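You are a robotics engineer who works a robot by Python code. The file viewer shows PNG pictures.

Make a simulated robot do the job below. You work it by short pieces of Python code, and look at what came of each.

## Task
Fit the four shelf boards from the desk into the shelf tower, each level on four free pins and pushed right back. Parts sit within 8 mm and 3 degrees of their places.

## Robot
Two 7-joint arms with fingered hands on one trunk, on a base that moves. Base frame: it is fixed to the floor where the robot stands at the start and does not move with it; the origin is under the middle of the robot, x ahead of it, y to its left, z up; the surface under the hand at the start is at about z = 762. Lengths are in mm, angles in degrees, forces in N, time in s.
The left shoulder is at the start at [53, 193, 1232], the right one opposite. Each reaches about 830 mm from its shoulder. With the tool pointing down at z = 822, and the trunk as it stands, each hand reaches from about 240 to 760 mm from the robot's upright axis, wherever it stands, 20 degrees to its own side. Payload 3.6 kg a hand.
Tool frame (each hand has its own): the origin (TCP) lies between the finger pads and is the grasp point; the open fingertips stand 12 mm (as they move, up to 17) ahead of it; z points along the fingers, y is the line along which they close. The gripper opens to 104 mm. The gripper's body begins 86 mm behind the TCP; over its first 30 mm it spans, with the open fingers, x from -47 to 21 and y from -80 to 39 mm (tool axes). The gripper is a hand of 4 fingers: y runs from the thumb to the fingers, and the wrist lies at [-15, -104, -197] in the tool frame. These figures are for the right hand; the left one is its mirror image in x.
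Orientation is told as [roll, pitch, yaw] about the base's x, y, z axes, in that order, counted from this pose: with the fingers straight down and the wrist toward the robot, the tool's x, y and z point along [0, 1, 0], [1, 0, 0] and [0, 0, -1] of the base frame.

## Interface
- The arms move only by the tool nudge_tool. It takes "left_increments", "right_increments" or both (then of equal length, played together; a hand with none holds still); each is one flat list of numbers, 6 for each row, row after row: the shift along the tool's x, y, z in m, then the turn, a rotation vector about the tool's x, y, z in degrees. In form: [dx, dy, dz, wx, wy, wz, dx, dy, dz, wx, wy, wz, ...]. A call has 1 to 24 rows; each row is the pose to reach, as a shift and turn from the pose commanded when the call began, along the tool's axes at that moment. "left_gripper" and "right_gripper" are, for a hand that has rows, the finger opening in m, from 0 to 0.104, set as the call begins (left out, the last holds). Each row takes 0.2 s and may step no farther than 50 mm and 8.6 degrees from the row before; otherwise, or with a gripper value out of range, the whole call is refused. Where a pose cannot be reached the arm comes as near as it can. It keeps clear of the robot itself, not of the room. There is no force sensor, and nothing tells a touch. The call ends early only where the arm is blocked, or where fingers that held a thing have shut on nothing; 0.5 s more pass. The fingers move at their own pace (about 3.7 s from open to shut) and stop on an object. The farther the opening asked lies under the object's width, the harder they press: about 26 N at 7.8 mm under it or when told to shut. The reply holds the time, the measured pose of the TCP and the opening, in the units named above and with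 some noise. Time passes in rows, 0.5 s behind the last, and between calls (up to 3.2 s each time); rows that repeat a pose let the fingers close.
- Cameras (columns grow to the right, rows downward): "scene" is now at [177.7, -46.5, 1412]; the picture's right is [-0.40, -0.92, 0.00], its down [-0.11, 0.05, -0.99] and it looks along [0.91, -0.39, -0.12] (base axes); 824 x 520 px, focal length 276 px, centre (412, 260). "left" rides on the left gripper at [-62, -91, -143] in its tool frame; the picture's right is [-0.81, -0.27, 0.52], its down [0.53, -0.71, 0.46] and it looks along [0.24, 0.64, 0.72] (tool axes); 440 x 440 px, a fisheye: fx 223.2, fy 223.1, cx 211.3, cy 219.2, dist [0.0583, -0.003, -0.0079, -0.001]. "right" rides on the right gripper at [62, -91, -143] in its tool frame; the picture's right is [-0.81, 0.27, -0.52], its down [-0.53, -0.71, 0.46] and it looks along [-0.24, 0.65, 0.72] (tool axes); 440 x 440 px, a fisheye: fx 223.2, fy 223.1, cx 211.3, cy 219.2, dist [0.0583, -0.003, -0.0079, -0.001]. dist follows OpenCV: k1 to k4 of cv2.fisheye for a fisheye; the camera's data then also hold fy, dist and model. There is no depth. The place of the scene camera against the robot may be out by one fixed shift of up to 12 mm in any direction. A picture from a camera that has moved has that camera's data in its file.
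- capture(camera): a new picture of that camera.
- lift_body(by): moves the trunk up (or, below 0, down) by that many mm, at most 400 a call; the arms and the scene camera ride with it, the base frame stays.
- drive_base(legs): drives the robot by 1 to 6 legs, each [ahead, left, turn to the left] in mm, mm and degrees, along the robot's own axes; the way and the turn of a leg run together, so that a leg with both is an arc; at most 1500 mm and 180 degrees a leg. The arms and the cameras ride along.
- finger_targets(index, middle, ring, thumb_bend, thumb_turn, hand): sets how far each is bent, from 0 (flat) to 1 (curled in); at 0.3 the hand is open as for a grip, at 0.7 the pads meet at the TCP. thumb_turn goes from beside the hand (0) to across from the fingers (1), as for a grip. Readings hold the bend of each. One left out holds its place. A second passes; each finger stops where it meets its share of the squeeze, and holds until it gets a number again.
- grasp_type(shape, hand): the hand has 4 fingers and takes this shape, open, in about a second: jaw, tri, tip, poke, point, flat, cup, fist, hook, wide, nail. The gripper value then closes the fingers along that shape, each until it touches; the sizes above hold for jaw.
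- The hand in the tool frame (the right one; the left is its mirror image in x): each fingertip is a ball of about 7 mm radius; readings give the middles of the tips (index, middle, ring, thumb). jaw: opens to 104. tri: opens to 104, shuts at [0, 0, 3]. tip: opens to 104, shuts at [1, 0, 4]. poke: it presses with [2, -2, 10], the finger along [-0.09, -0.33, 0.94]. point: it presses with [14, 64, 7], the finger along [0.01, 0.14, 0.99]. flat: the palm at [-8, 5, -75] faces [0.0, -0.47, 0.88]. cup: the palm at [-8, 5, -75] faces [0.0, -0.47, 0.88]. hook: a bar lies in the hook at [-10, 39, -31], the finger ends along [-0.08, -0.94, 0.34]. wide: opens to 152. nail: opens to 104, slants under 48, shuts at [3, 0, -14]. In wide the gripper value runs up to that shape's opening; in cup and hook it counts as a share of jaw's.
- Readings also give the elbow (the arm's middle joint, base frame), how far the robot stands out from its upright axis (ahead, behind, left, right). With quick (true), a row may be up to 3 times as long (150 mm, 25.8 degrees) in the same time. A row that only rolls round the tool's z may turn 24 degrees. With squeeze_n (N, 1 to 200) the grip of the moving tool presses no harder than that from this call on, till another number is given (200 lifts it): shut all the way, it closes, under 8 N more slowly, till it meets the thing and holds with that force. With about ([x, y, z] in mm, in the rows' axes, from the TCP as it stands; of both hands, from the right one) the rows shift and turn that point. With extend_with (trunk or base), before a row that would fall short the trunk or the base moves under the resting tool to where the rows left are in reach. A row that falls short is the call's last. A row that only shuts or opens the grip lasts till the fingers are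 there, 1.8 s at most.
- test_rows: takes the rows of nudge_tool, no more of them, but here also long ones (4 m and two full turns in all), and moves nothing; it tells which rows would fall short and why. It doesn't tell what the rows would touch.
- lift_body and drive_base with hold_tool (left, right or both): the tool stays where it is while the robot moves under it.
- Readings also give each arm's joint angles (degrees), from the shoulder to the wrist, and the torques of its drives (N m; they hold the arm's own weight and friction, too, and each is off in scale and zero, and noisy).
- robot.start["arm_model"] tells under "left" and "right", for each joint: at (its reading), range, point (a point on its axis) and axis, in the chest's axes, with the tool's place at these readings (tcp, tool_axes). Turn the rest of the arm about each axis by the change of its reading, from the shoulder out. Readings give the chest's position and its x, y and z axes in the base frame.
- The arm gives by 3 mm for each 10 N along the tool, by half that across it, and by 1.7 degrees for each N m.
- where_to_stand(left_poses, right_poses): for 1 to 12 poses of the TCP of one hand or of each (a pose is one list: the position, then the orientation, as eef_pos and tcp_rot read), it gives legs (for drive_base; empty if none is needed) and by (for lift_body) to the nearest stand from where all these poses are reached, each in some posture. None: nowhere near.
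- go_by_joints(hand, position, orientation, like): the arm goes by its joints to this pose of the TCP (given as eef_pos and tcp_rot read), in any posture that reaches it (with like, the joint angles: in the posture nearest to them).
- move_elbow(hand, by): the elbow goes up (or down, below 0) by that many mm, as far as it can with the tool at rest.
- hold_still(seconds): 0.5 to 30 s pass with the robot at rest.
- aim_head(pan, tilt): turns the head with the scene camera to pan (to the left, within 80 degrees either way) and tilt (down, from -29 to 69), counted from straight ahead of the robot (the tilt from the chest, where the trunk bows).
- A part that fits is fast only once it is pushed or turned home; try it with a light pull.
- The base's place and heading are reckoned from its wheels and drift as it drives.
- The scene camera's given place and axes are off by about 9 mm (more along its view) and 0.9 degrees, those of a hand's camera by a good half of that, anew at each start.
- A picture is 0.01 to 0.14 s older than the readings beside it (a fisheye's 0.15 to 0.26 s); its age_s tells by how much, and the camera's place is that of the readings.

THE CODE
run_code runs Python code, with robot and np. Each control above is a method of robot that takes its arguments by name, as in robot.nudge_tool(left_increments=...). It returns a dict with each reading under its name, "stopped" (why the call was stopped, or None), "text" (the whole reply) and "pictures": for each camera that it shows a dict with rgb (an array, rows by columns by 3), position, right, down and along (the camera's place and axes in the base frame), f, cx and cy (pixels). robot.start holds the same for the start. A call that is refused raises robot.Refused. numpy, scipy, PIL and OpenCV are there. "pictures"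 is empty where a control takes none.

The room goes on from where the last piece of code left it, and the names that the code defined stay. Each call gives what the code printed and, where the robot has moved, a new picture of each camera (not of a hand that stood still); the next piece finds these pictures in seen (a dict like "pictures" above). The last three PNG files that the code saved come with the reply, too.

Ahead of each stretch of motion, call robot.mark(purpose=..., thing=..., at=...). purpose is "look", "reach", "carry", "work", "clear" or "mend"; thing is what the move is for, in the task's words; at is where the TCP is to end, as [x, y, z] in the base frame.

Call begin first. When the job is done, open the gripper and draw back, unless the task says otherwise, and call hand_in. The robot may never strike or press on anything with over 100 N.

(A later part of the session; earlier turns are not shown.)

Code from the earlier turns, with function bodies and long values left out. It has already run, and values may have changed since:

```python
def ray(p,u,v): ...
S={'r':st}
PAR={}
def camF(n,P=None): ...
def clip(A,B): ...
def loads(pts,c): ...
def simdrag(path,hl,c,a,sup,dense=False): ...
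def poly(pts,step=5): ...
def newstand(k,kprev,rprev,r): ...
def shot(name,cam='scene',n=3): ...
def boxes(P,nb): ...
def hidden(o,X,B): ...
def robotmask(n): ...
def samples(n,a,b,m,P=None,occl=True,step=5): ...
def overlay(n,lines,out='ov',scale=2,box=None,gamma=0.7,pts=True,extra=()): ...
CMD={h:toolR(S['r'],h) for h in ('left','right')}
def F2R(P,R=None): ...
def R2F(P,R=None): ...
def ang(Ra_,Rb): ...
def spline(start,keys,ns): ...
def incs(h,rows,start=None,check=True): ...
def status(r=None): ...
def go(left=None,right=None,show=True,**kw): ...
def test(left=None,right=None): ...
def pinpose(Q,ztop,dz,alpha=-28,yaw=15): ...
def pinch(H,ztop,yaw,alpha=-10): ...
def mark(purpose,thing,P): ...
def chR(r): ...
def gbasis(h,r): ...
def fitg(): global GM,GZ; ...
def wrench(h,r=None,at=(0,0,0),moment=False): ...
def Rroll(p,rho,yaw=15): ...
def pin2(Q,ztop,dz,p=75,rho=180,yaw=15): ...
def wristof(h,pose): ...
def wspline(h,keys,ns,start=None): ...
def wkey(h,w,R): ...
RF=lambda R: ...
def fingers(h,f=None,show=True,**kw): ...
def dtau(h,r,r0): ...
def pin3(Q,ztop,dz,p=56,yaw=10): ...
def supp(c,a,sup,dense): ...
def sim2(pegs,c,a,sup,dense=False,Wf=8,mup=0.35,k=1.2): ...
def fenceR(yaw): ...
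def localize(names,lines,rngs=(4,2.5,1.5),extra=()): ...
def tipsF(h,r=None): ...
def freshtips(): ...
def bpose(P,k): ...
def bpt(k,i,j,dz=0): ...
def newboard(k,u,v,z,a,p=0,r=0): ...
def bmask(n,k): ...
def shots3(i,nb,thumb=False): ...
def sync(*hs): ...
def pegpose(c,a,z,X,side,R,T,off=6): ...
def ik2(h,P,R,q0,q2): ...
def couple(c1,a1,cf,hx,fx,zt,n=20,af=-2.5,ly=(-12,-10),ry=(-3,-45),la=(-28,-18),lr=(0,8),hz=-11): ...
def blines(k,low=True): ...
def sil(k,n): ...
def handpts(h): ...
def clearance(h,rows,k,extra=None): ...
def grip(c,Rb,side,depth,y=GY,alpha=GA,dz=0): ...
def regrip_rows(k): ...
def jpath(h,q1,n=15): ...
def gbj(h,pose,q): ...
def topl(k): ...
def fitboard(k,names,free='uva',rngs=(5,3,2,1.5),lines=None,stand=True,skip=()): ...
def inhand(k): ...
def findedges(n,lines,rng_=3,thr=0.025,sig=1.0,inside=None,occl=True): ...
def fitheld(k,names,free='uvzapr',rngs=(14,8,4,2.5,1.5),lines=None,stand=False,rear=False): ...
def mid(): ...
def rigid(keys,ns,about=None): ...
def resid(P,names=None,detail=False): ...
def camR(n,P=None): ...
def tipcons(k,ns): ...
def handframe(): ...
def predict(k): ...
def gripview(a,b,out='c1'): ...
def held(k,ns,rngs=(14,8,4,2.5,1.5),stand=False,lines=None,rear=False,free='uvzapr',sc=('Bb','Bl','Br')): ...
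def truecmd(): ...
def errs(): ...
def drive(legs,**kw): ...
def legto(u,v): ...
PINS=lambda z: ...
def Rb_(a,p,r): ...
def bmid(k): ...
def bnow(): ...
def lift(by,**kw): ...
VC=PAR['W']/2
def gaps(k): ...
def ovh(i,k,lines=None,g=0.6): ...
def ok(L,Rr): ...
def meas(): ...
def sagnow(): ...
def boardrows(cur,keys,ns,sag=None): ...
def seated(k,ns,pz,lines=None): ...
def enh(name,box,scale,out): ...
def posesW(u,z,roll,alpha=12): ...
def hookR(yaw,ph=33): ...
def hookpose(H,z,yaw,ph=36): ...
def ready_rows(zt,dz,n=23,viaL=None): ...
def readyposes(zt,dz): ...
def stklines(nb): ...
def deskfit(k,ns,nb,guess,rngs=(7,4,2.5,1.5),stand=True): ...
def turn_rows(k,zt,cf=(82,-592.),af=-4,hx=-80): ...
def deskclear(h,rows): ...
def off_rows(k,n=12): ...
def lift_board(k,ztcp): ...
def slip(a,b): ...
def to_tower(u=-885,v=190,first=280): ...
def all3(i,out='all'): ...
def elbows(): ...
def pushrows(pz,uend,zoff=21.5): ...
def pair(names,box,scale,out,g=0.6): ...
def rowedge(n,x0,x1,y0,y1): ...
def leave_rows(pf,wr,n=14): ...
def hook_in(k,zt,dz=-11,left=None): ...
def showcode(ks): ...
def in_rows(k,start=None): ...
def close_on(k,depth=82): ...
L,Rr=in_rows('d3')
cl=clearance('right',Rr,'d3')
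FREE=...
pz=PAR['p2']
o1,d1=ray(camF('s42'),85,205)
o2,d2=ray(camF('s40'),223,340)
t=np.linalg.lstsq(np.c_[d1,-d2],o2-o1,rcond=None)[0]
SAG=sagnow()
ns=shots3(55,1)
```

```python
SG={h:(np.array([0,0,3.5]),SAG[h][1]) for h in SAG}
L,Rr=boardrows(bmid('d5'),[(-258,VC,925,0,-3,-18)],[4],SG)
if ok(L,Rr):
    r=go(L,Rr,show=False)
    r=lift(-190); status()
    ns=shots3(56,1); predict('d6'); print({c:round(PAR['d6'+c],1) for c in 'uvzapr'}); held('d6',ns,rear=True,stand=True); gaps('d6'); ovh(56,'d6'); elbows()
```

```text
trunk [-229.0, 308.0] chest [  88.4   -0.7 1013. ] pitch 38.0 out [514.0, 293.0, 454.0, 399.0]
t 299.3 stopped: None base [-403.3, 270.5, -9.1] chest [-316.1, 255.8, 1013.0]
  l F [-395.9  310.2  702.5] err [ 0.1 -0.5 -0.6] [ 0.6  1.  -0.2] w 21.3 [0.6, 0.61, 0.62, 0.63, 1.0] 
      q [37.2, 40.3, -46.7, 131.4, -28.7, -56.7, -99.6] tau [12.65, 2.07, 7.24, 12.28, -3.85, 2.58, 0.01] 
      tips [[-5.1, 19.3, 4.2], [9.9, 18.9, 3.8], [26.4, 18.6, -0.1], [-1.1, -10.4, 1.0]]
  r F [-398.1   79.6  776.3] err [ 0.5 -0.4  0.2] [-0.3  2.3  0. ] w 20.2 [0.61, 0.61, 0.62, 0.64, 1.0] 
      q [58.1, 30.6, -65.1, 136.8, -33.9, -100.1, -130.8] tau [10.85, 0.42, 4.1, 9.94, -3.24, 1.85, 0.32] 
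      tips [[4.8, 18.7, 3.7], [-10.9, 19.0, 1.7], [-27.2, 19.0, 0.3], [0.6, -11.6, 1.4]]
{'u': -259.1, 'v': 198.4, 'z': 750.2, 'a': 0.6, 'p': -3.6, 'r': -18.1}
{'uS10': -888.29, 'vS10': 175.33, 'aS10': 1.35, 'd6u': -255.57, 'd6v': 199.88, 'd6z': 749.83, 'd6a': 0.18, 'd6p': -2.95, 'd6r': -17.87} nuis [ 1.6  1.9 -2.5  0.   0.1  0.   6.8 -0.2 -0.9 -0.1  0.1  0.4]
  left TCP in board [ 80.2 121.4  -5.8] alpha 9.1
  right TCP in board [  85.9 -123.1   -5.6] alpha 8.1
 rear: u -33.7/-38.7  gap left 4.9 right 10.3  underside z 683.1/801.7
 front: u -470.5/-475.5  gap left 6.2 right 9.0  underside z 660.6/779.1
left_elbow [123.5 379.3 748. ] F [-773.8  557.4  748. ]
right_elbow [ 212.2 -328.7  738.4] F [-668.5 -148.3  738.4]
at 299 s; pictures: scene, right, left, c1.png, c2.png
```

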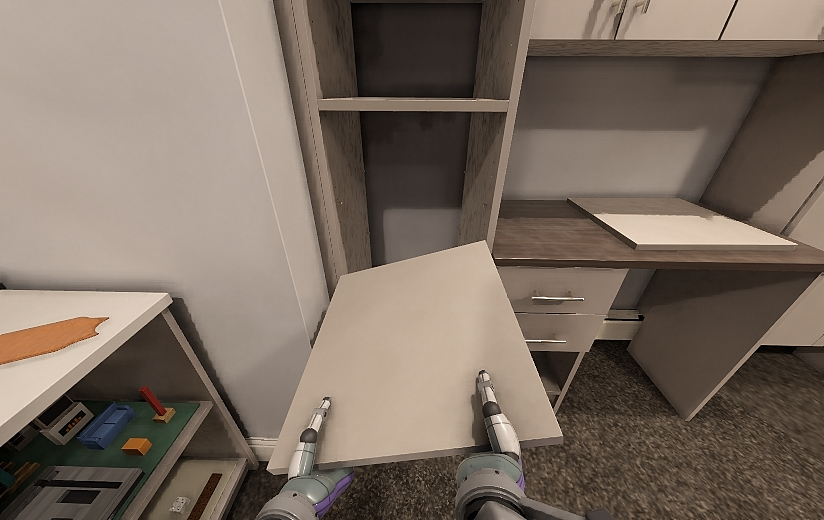

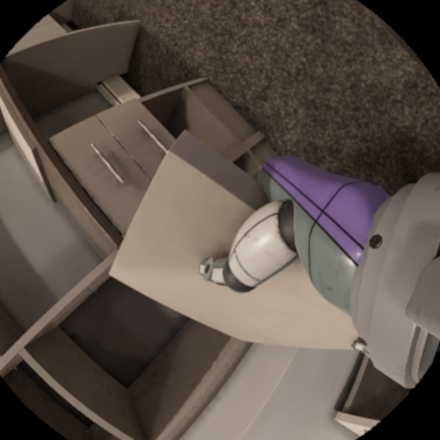

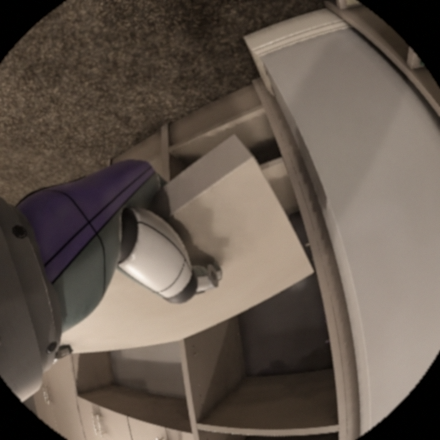

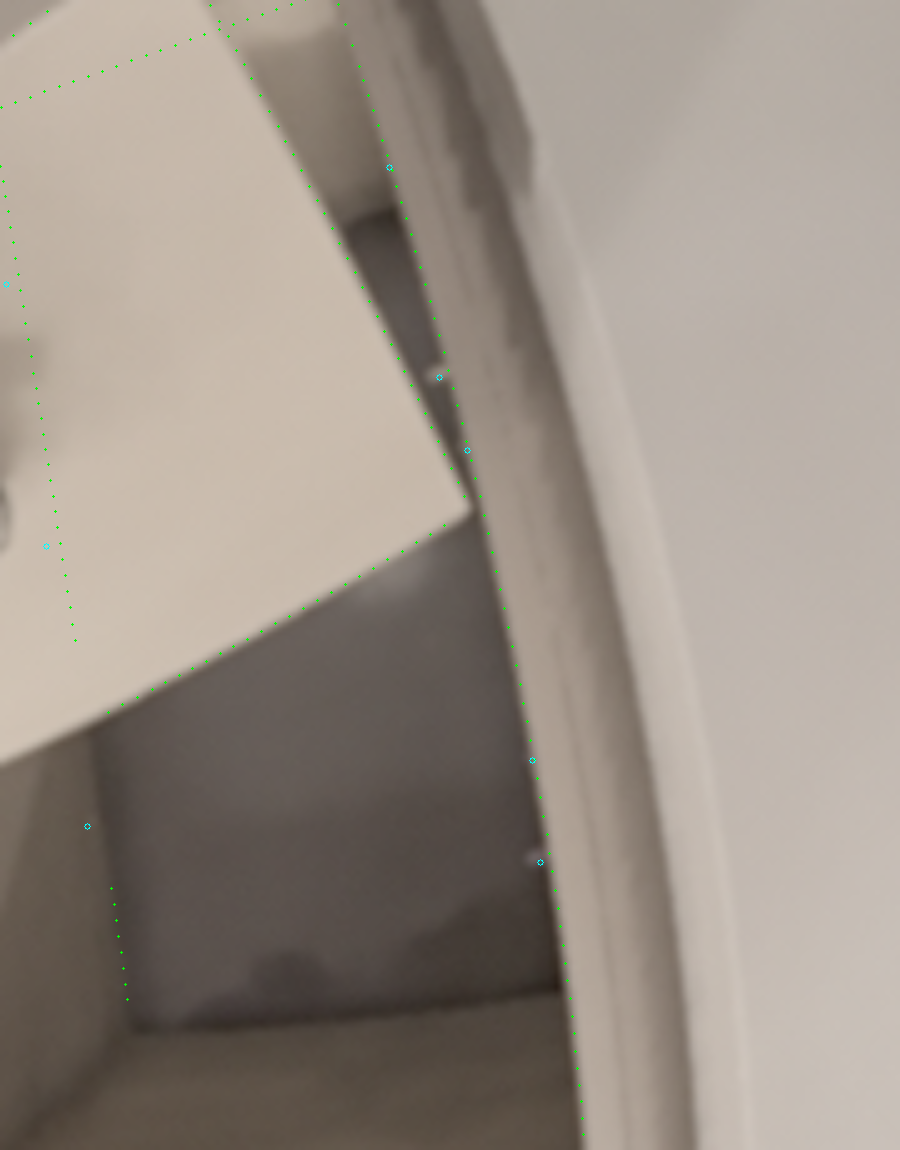

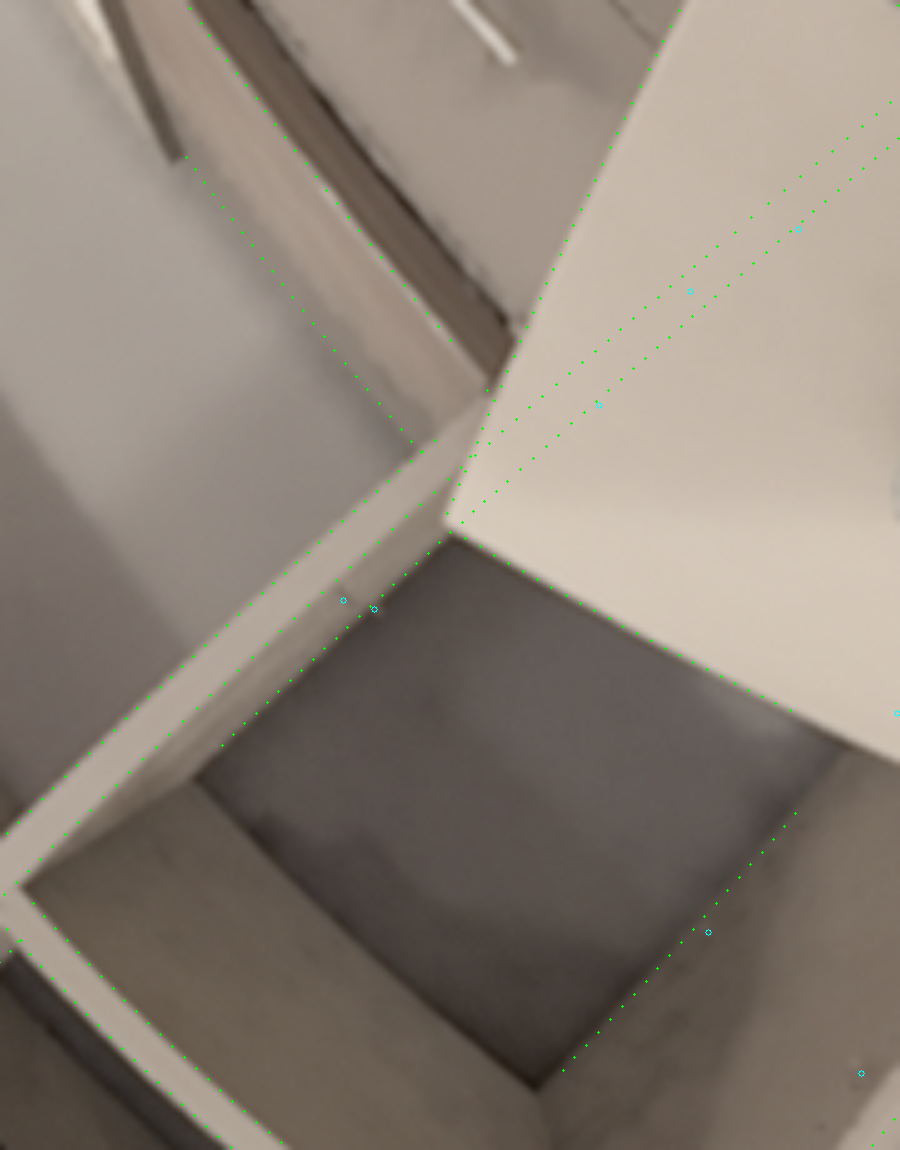

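```python
cur=bmid('d6'); print(cur[0])
L,Rr=boardrows(cur,[(-232,VC+0.5,pz+111,0,-3,-19),(-190,VC+0.5,pz+110,0,-3,-19),(-20,VC+0.5,pz+108,0,-2.5,-19)],[2,2,6])
if ok(L,Rr):
    r=go(L,Rr)
    ns=shots3(57,1); predict('d7'); held('d7',ns,stand=True,rear=True,rngs=(5,3,2,1.5)); gaps('d7'); ovh(57,'d7')
```

```text
[-255.1  196.9  740.5]
t 302.0 stopped: None base [-403.3, 270.5, -9.1] chest [-314.7, 256.0, 1014.4]
  l F [-159.5  307.   690.9] err [-1.2 -2.9 -4.1] [ 0.   0.9 -0.8] w 21.3 [0.6, 0.61, 0.62, 0.62, 1.0] 
      q [72.8, 25.7, -51.1, 84.1, -5.6, -36.7, -105.9] tau [24.03, 1.97, 10.37, 8.83, -2.67, 2.23, 0.05] 
      tips [[-8.6, 18.8, 3.7], [10.5, 18.9, 4.0], [26.5, 18.9, -1.0], [-2.1, -10.8, 1.8]]
  r F [-160.5   80.9  771.8] err [ 1.4  0.  -0.7] [-0.1  2.3  0. ] w 20.2 [0.61, 0.61, 0.61, 0.64, 1.0] 
      q [80.8, 20.2, -54.9, 91.0, -13.7, -72.0, -132.9] tau [21.25, -0.05, 6.78, 10.4, -3.39, 1.55, 0.47] 
      tips [[4.8, 18.7, 3.7], [-10.9, 19.0, 1.7], [-27.2, 19.0, 0.3], [-0.6, -11.1, 0.8]]
{'uS10': -889.27, 'vS10': 173.65, 'aS10': 1.44, 'd7u': -23.47, 'd7v': 200.89, 'd7z': 742.25, 'd7a': 0.71, 'd7p': -2.47, 'd7r': -19.75} nuis [ 1.7  2.6  0.   0.1 -0.   0.2  0.5  1.1  0.1  0.1  0.2  0.1]
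  left TCP in board [ 82.4 118.9  -5.7] alpha 8.9
  right TCP in board [  81.2 -122.8   -6.2] alpha 8.0
 rear: u 196.4/195.3  gap left 3.9 right 14.8  underside z 667.8/798.5
 front: u -240.5/-241.6  gap left 9.3 right 9.4  underside z 649.0/779.7
at 302 s; pictures: scene, right, left, c1.png, c2.png
```

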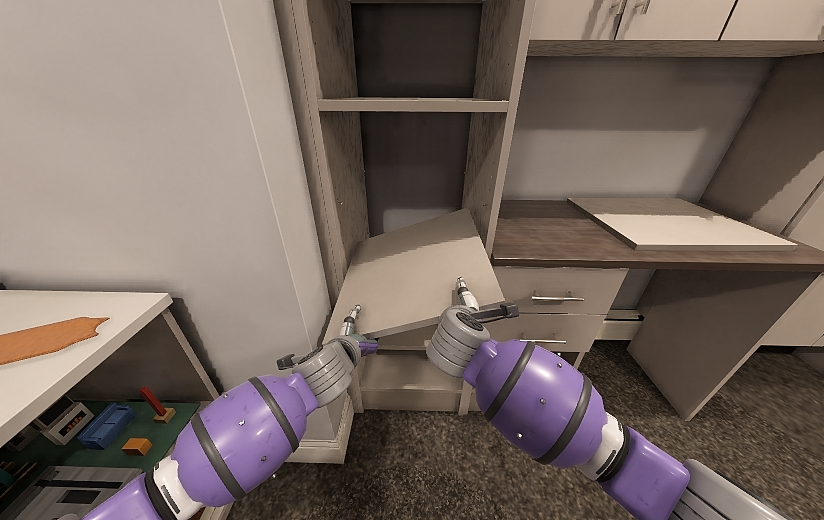

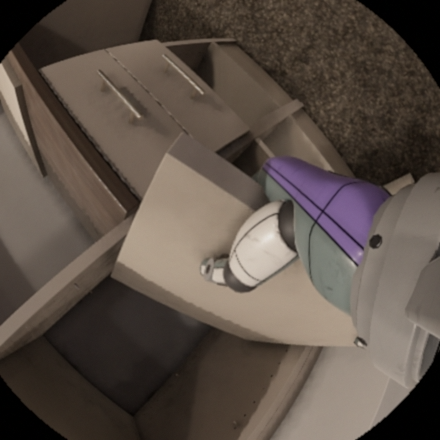

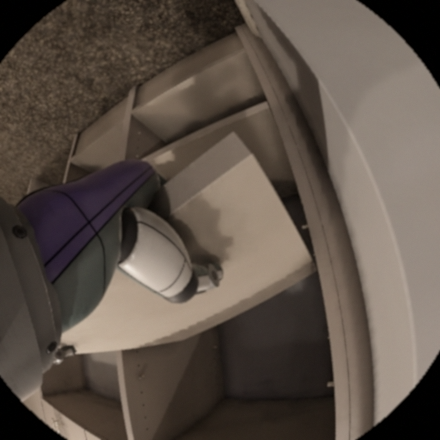

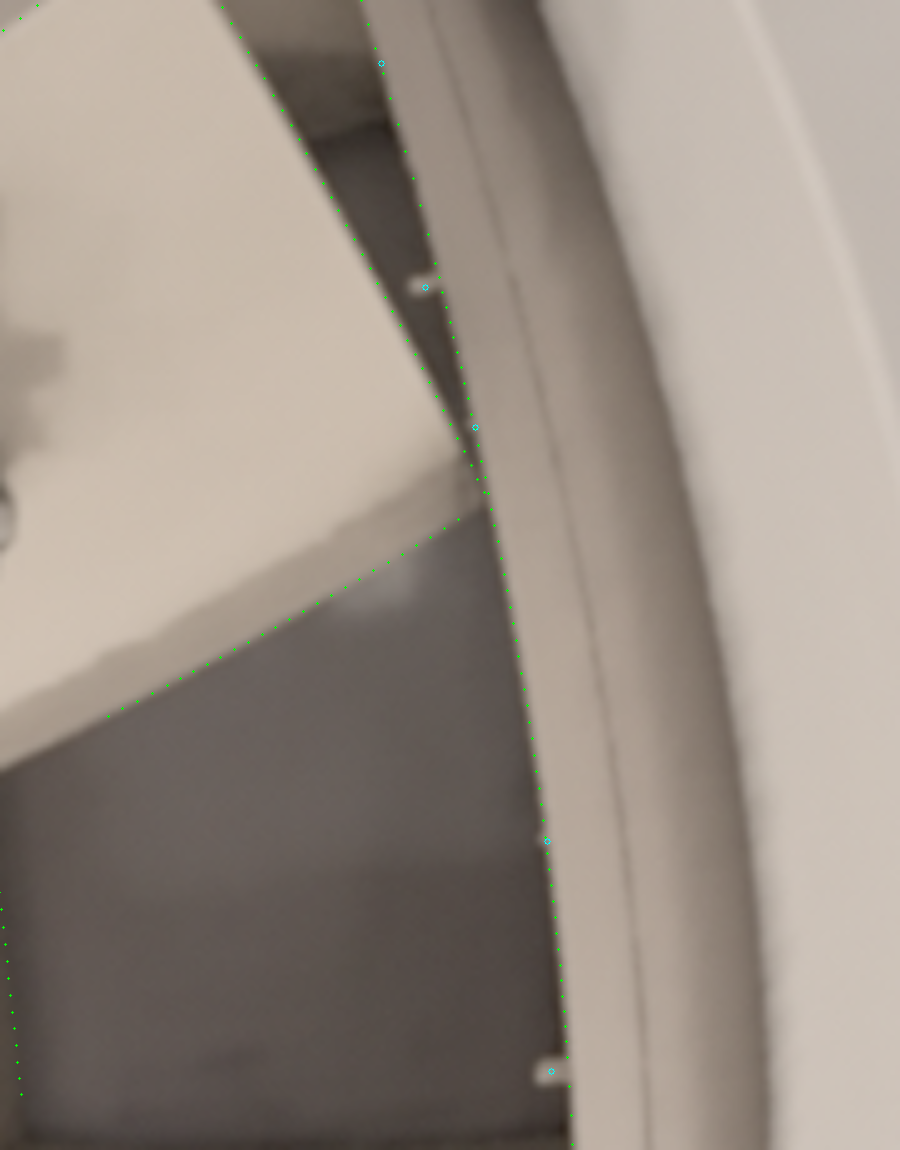

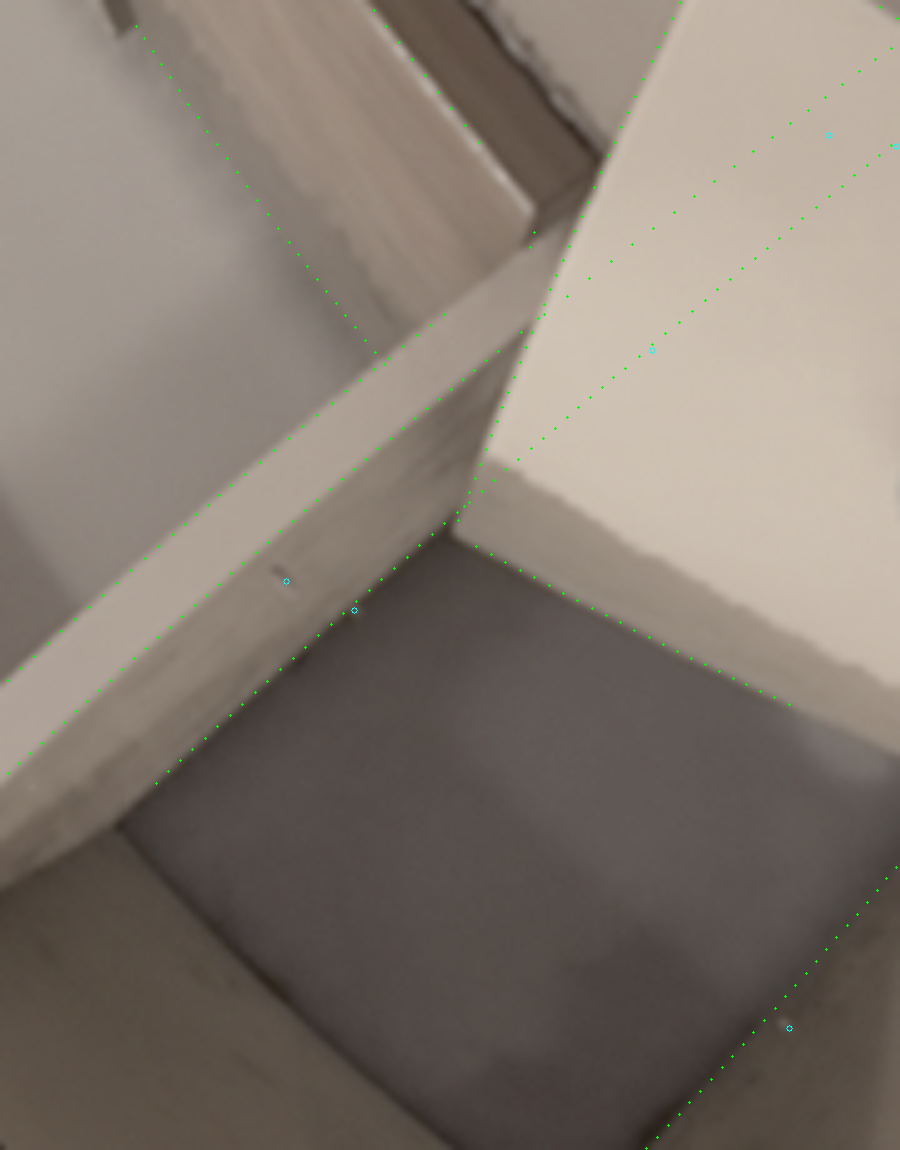

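```python
SAG=sagnow()
r=drive([[195,10,-1.4]],hold_tool='both'); status(); elbows()
ns=shots3(58,1); predict('d8'); held('d8',ns,stand=True,rear=True,rngs=(5,3,2,1.5)); gaps('d8'); ovh(58,'d8')
```

```text
stand S11 [-687.7, 186.8, 0.3]
t 307.4 stopped: None base [-202.7, 246.6, -10.2] chest [-120.9, 231.5, 1011.1]
  l F [-161.3  311.   691.9] err [-0.1  2.2  1.5] [0.2 0.3 0.3] w 22.0 [0.6, 0.61, 0.62, 0.63, 1.0] 
      q [42.5, 37.3, -46.5, 124.5, -24.7, -54.1, -99.5] tau [13.83, 3.12, 8.15, 11.49, -3.46, 1.89, 0.06] 
      tips [[-0.5, 19.2, 4.2], [10.5, 18.9, 4.0], [26.5, 18.9, -1.0], [-1.2, -10.5, 0.4]]
  r F [-160.7   83.4  773.4] err [ 0.2  0.6 -1.1] [-0.   0.5 -0.1] w 20.2 [0.61, 0.61, 0.62, 0.64, 1.0] 
      q [62.5, 30.2, -61.6, 130.9, -27.0, -96.0, -131.8] tau [14.31, -0.09, 5.84, 10.75, -3.57, 1.45, 0.4] 
      tips [[4.6, 18.0, 4.4], [-10.9, 19.0, 1.7], [-28.3, 18.9, 0.2], [0.4, -11.0, 0.5]]
left_elbow [136.2 364.2 741.5] F [-553.7  551.8  741.5]
right_elbow [ 229.9 -331.   747.7] F [-455.9 -142.8  747.7]
{'uS11': -690.03, 'vS11': 186.82, 'aS11': 0.32, 'd8u': -24.23, 'd8v': 202.04, 'd8z': 742.01, 'd8a': 0.51, 'd8p': -2.03, 'd8r': -20.26} nuis [ 1.1  1.4 -1.1 -0.1 -0.1  0.   1.9  0.7  0.7  0.1 -0.1  0.2]
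  left TCP in board [ 79.6 120.5  -4.9] alpha 9.2
  right TCP in board [  81.9 -122.5   -5.8] alpha 7.9
 rear: u 195.8/194.3  gap left 4.1 right 15.7  underside z 664.3/798.2
 front: u -241.3/-242.8  gap left 8.0 right 11.7  underside z 648.9/782.8
at 307 s; pictures: scene, c1.png, c2.png
```

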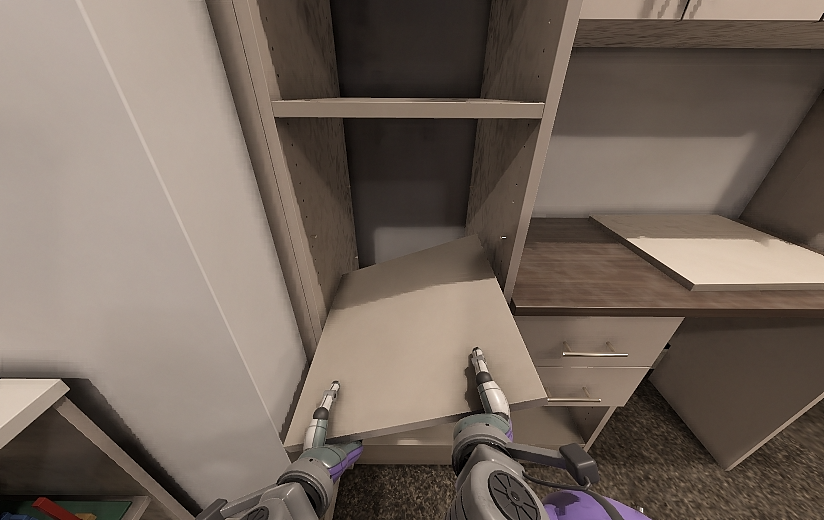

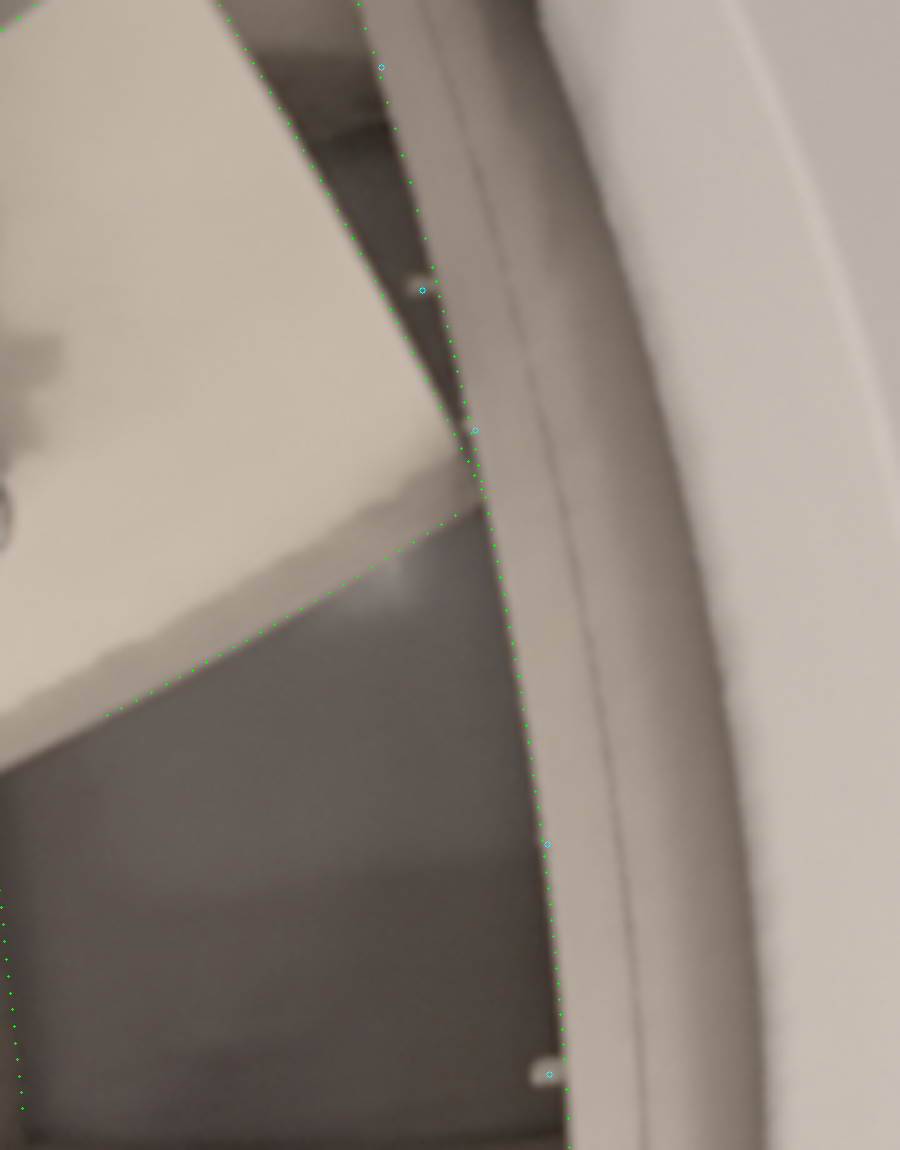

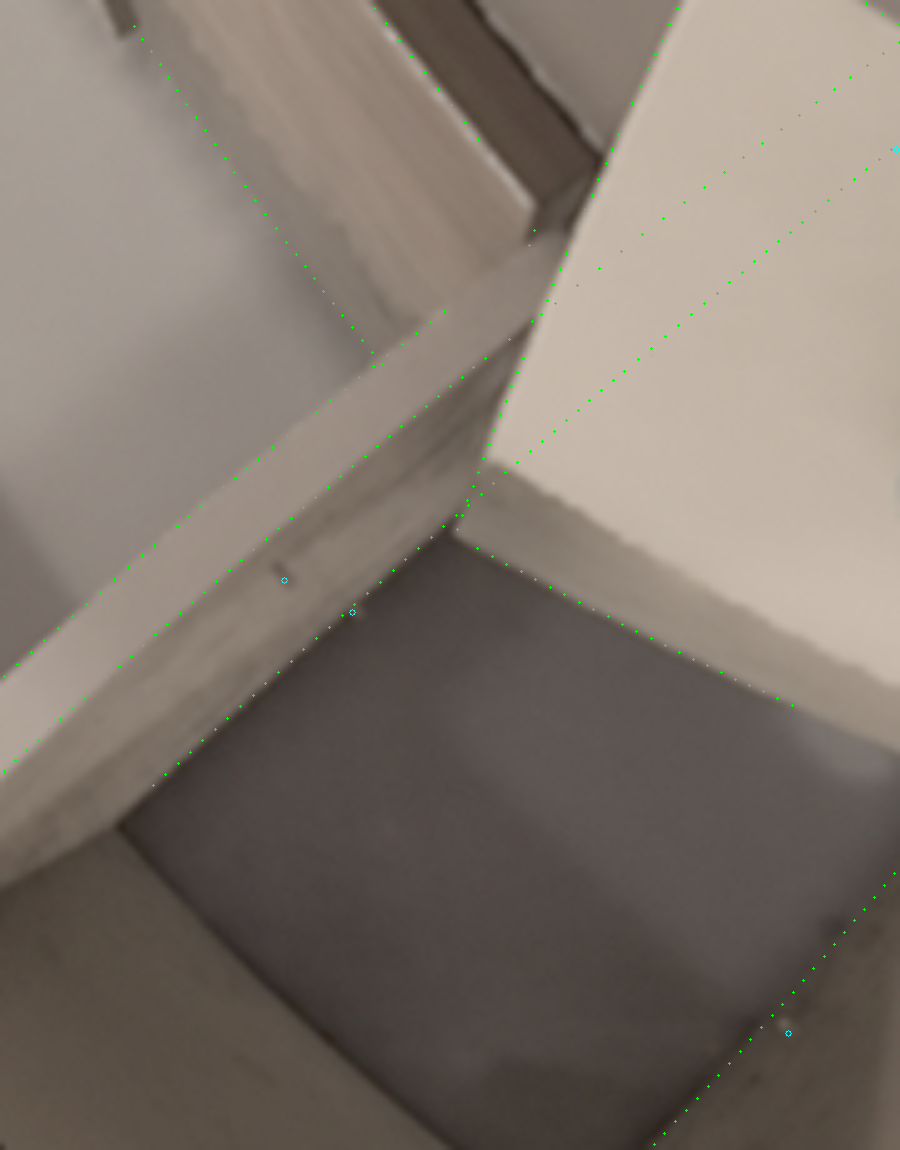

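```python
SG={h:(np.array([0,0,3.5]),SAG[h][1]) for h in SAG}
cur=bmid('d8'); print(cur[0])
L,Rr=boardrows(cur,[(cur[0][0]+13,VC,pz+106,-0.2,-2.5,-19.5),(100,VC-1,pz+98,-0.6,-2,-18),(196,VC-1,pz+81,-0.6,-1,-15.3)],[1,4,4],sag=SG)
if ok(L,Rr):
    go(L,Rr); elbows()
    ns=shots3(59,1); predict('d9'); held('d9',ns,stand=True,rear=True,rngs=(5,3,2,1.5)); gaps('d9'); ovh(59,'d9')
```

```text
[-23.9 198.6 732.8]
t 309.7 stopped: None base [-202.7, 246.6, -10.2] chest [-120.5, 231.4, 1011.1]
  l F [ 57.2 307.  678.8] err [-0.5 -2.  -1. ] [-0.   0.8 -0.8] w 22.1 [0.6, 0.61, 0.62, 0.63, 1.0] 
      q [76.5, 22.8, -52.9, 76.1, -5.5, -35.9, -109.0] tau [24.79, 2.59, 10.14, 8.92, -2.51, 1.87, 0.21] 
      tips [[-2.3, 18.9, 4.4], [9.7, 19.0, 4.2], [26.5, 18.9, -1.0], [0.2, -10.4, 1.0]]
  r F [ 56.2  73.8 739.9] err [ 0.8 -2.7 -4.2] [-0.3  2.6  0. ] w 20.2 [0.61, 0.61, 0.62, 0.64, 1.0] 
      q [81.6, 18.0, -54.1, 81.5, -11.9, -63.9, -129.3] tau [22.82, 0.91, 7.12, 9.64, -3.33, 1.12, 0.52] 
      tips [[4.6, 18.0, 4.4], [-10.9, 19.0, 1.7], [-28.3, 18.9, 0.2], [0.4, -11.0, 0.5]]
left_elbow [296.2 291.8 777.3] F [-395.4  480.2  777.3]
right_elbow [ 320.3 -266.6  794.5] F [-368.3  -78.   794.5]
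{'uS11': -690.04, 'vS11': 186.44, 'aS11': 0.33, 'd9u': 195.01, 'd9v': 194.54, 'd9z': 716.35, 'd9a': -0.39, 'd9p': -1.06, 'd9r': -15.18} nuis [ 0.9  2.2 -1.9  0.3 -0.1 -0.   1.1  0.5  0.2 -0.   0.1  0.1]
  left TCP in board [ 80.2 119.3  -5.8] alpha 9.5
  right TCP in board [  82.3 -124.1   -6.4] alpha 7.9
 rear: u 416.2/411.8  gap left 9.8 right 1.1  underside z 650.8/752.1
 front: u -21.1/-25.5  gap left 6.8 right 4.1  underside z 642.7/744.0
at 310 s; pictures: scene, right, left, c1.png, c2.png
```

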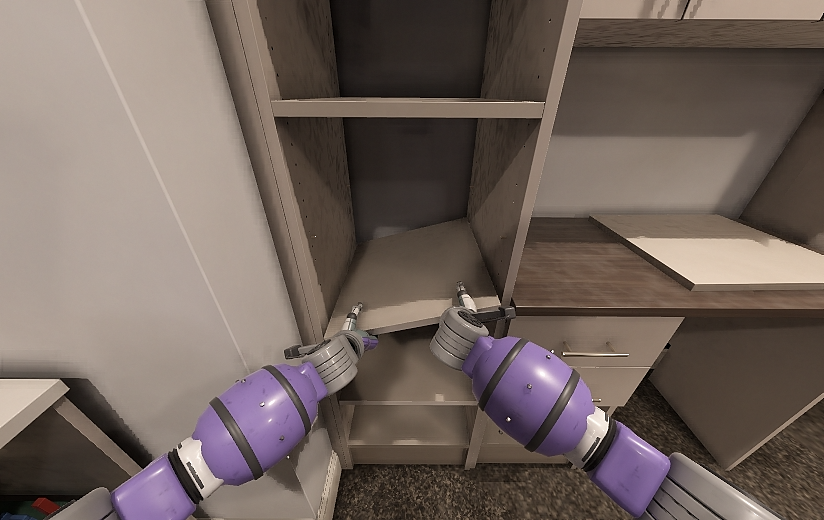

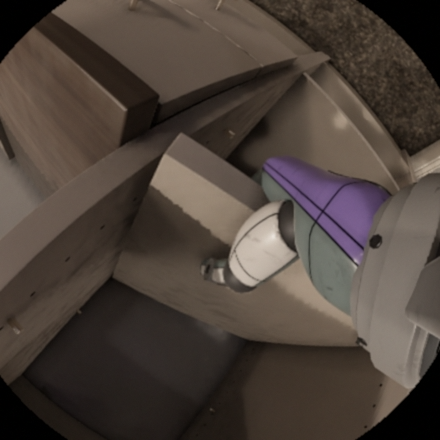

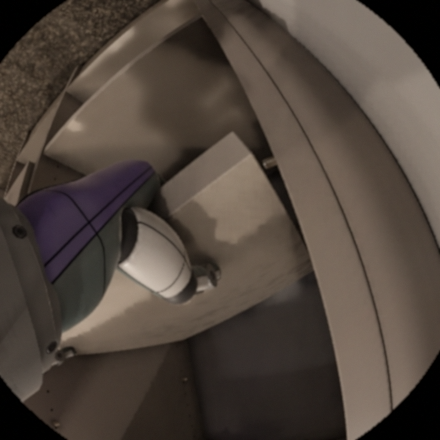

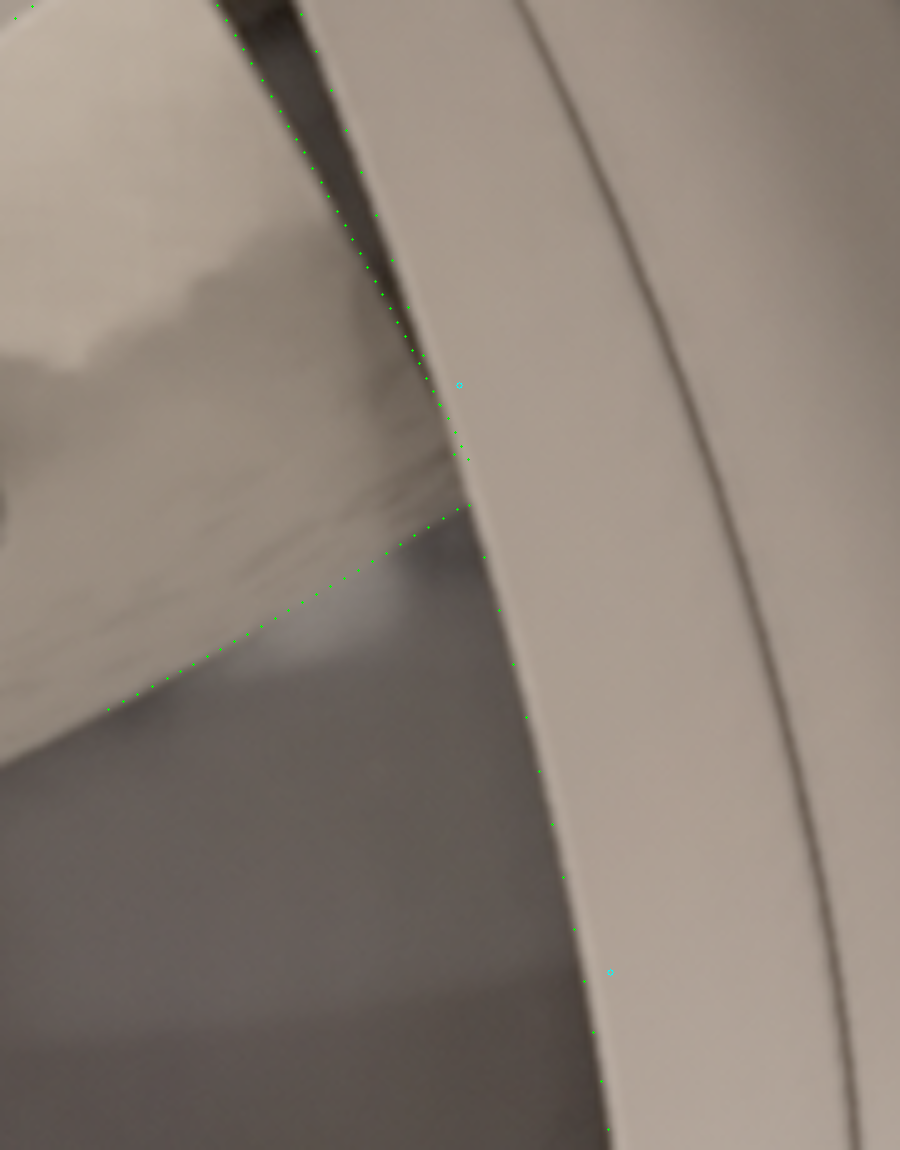

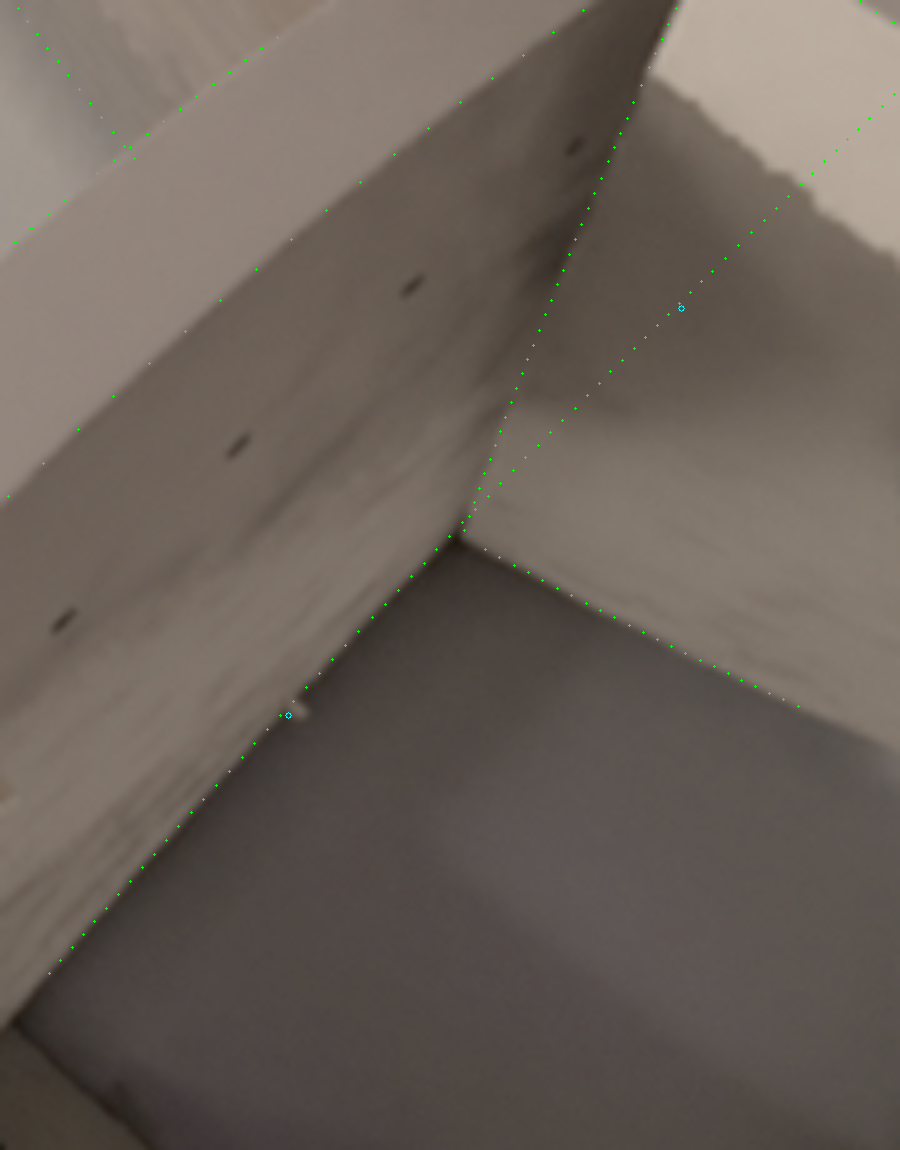

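```python
cur=bmid('d9'); print(cur[0]); zp=pz+12.3; v=VC-1
L,Rr=boardrows(cur,[(200,v,zp+37,-0.1,-0.7,-8),(204,v,zp+7,-0.1,-0.3,0),(207,v,zp-8,-0.1,2,0)],[4,5,3])
if ok(L,Rr):
    go(L,Rr); print(wrench('left',moment=True),wrench('right',moment=True))
    ns=shots3(60,1); predict('d10'); held('d10',ns,stand=True,rear=True,rngs=(8,5,3,2,1.5)); gaps('d10')
    for h in ('left','right'):
        P,R=R2F(*CMD[h]); d=R.T@np.array([1,0,0]); print('cmd',h,P-[0,0,pz],np.degrees(np.arctan2(d[1],d[2])))
```

```text
[195.2 192.  706.9]
t 312.6 stopped: None base [-202.7, 246.6, -10.2] chest [-121.4, 231.8, 1011.3]
  l F [ 69.1 313.2 642.7] err [0.3 0.9 1.4] [-0.2 -0.4 -0.3] w 22.1 [0.61, 0.61, 0.62, 0.63, 1.0] 
      q [79.0, 17.8, -56.5, 64.7, -11.8, -38.3, -114.6] tau [22.67, -1.89, 6.19, 9.17, -1.76, 1.87, 0.21] 
      tips [[-0.4, 19.3, 4.1], [9.7, 18.9, 3.3], [27.1, 17.7, -0.8], [-0.2, -10.5, -0.1]]
  r F [ 69.2  71.8 643. ] err [0.3 0.8 0.5] [-0.4  0.9  0.5] w 20.1 [0.61, 0.62, 0.62, 0.64, 1.0] 
      q [77.7, 14.0, -52.1, 63.7, -13.7, -42.3, -115.0] tau [20.5, -2.74, 4.46, 9.71, -1.67, 1.56, 0.37] 
      tips [[4.6, 18.0, 4.4], [-12.2, 17.7, 3.5], [-28.3, 18.9, 0.2], [0.4, -11.0, 0.5]]
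[ 1.8  1.6 -9.5  0.4  0.8  0.2] [-0.8 -6.  -5.9  0.   1.2  1.3]
{'uS11': -690.28, 'vS11': 185.54, 'aS11': 0.38, 'd10u': 206.53, 'd10v': 192.37, 'd10z': 648.46, 'd10a': -0.33, 'd10p': 0.22, 'd10r': 0.09} nuis [ 0.   0.  -0.1  0.4  0.   0.3  0.8  0.3 -0.3  0.1  0.1  0.2]
  left TCP in board [ 80.2 119.8  -6.6] alpha 9.1
  right TCP in board [  82.7 -121.3   -6. ] alpha 7.8
 rear: u 426.3/424.0  gap left 5.0 right -2.4  underside z 628.2/627.6
 front: u -11.1/-13.3  gap left 2.4 right 0.2  underside z 630.0/629.3
cmd left [ 68.4 312.1  15.8] 8.423441289113882
cmd right [68.8 70.8 17. ] 8.471832614229266
at 313 s; pictures: scene, right, left
```

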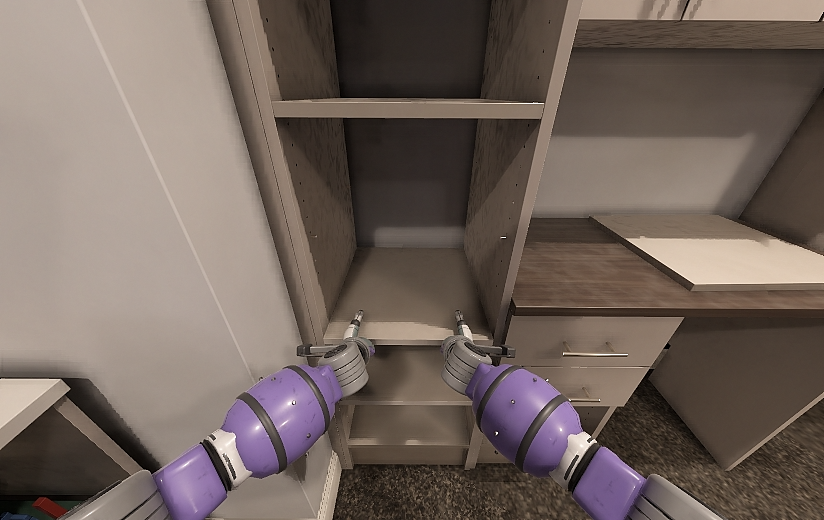

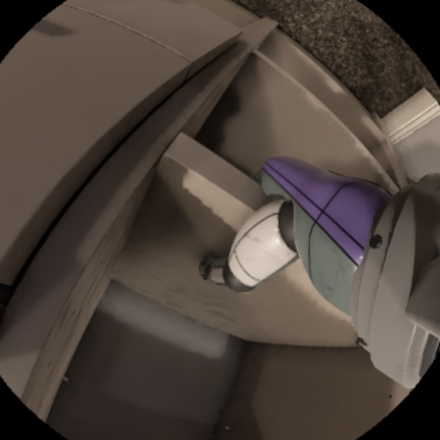

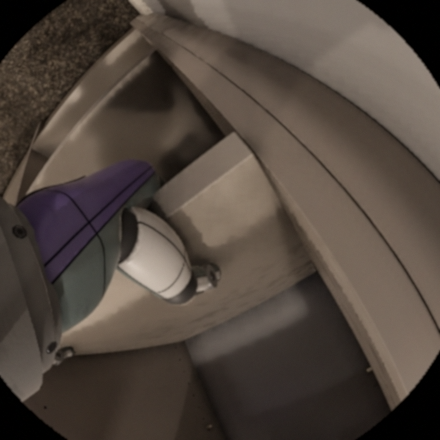

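```python
L,Rr=pushrows(pz,92.5)
mark('work','push the shelf board right back',(L[-1][0]+Rr[-1][0])/2)
if ok(L,Rr):
    r=go(L,Rr,left_gripper=0.064,right_gripper=0.064); print(wrench('left',at=(0,0,-80),moment=True),wrench('right',at=(0,0,-80),moment=True))
    ns=shots3(61,1); bl=seated('f2',ns,pz)
    pair(['l46','l61'],(210,100,280,170),9,'c1'); pair(['r46','r61'],(140,100,210,170),9,'c2'); pair(['s60','s61'],(310,230,510,380),4,'c3')
```

```text
t 314.6 stopped: None base [-203.2, 246.7, -10.2] chest [-125.0, 232.5, 1011.5]
  l F [ 83.  309.4 646.4] err [-9.5 -2.6 -0.6] [-0.1 -0.2 -0.1] w 62.8 [0.45, 0.45, 0.45, 0.46, 1.0] 
      q [82.6, 15.3, -57.0, 59.5, -5.9, -38.6, -117.4] tau [31.12, 1.34, 9.39, 6.82, -2.44, 2.14, -0.26] 
      tips [[-5.0, 39.6, 2.9], [11.5, 39.1, 3.6], [26.8, 40.6, 0.6], [-0.1, -40.4, 2.2]]
  r F [ 85.1  71.3 643.8] err [-7.4  0.6 -3.2] [-0.1 -0.1  0.3] w 62.0 [0.46, 0.45, 0.45, 0.47, 1.0] 
      q [81.3, 13.5, -53.6, 58.4, -7.7, -38.7, -119.3] tau [23.95, -0.62, 5.09, 8.74, -1.34, 1.85, -0.27] 
      tips [[5.0, 39.0, 4.2], [-11.2, 39.2, 4.0], [-27.8, 40.5, -0.3], [0.9, -39.1, 2.4]]
[-22.7  -1.9  -9.6   0.2  -0.1   0.5] [-8.7 -2.4 -7.8 -0.  -0.1 -0.3]
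front edge u 6.1 (fitted shelves: 3.9), underside over pin axis 0.2, yaw/pitch/roll [-0.62, 0.09, -0.1]
at 315 s; pictures: scene, right, left, c1.png, c2.png, c3.png
```

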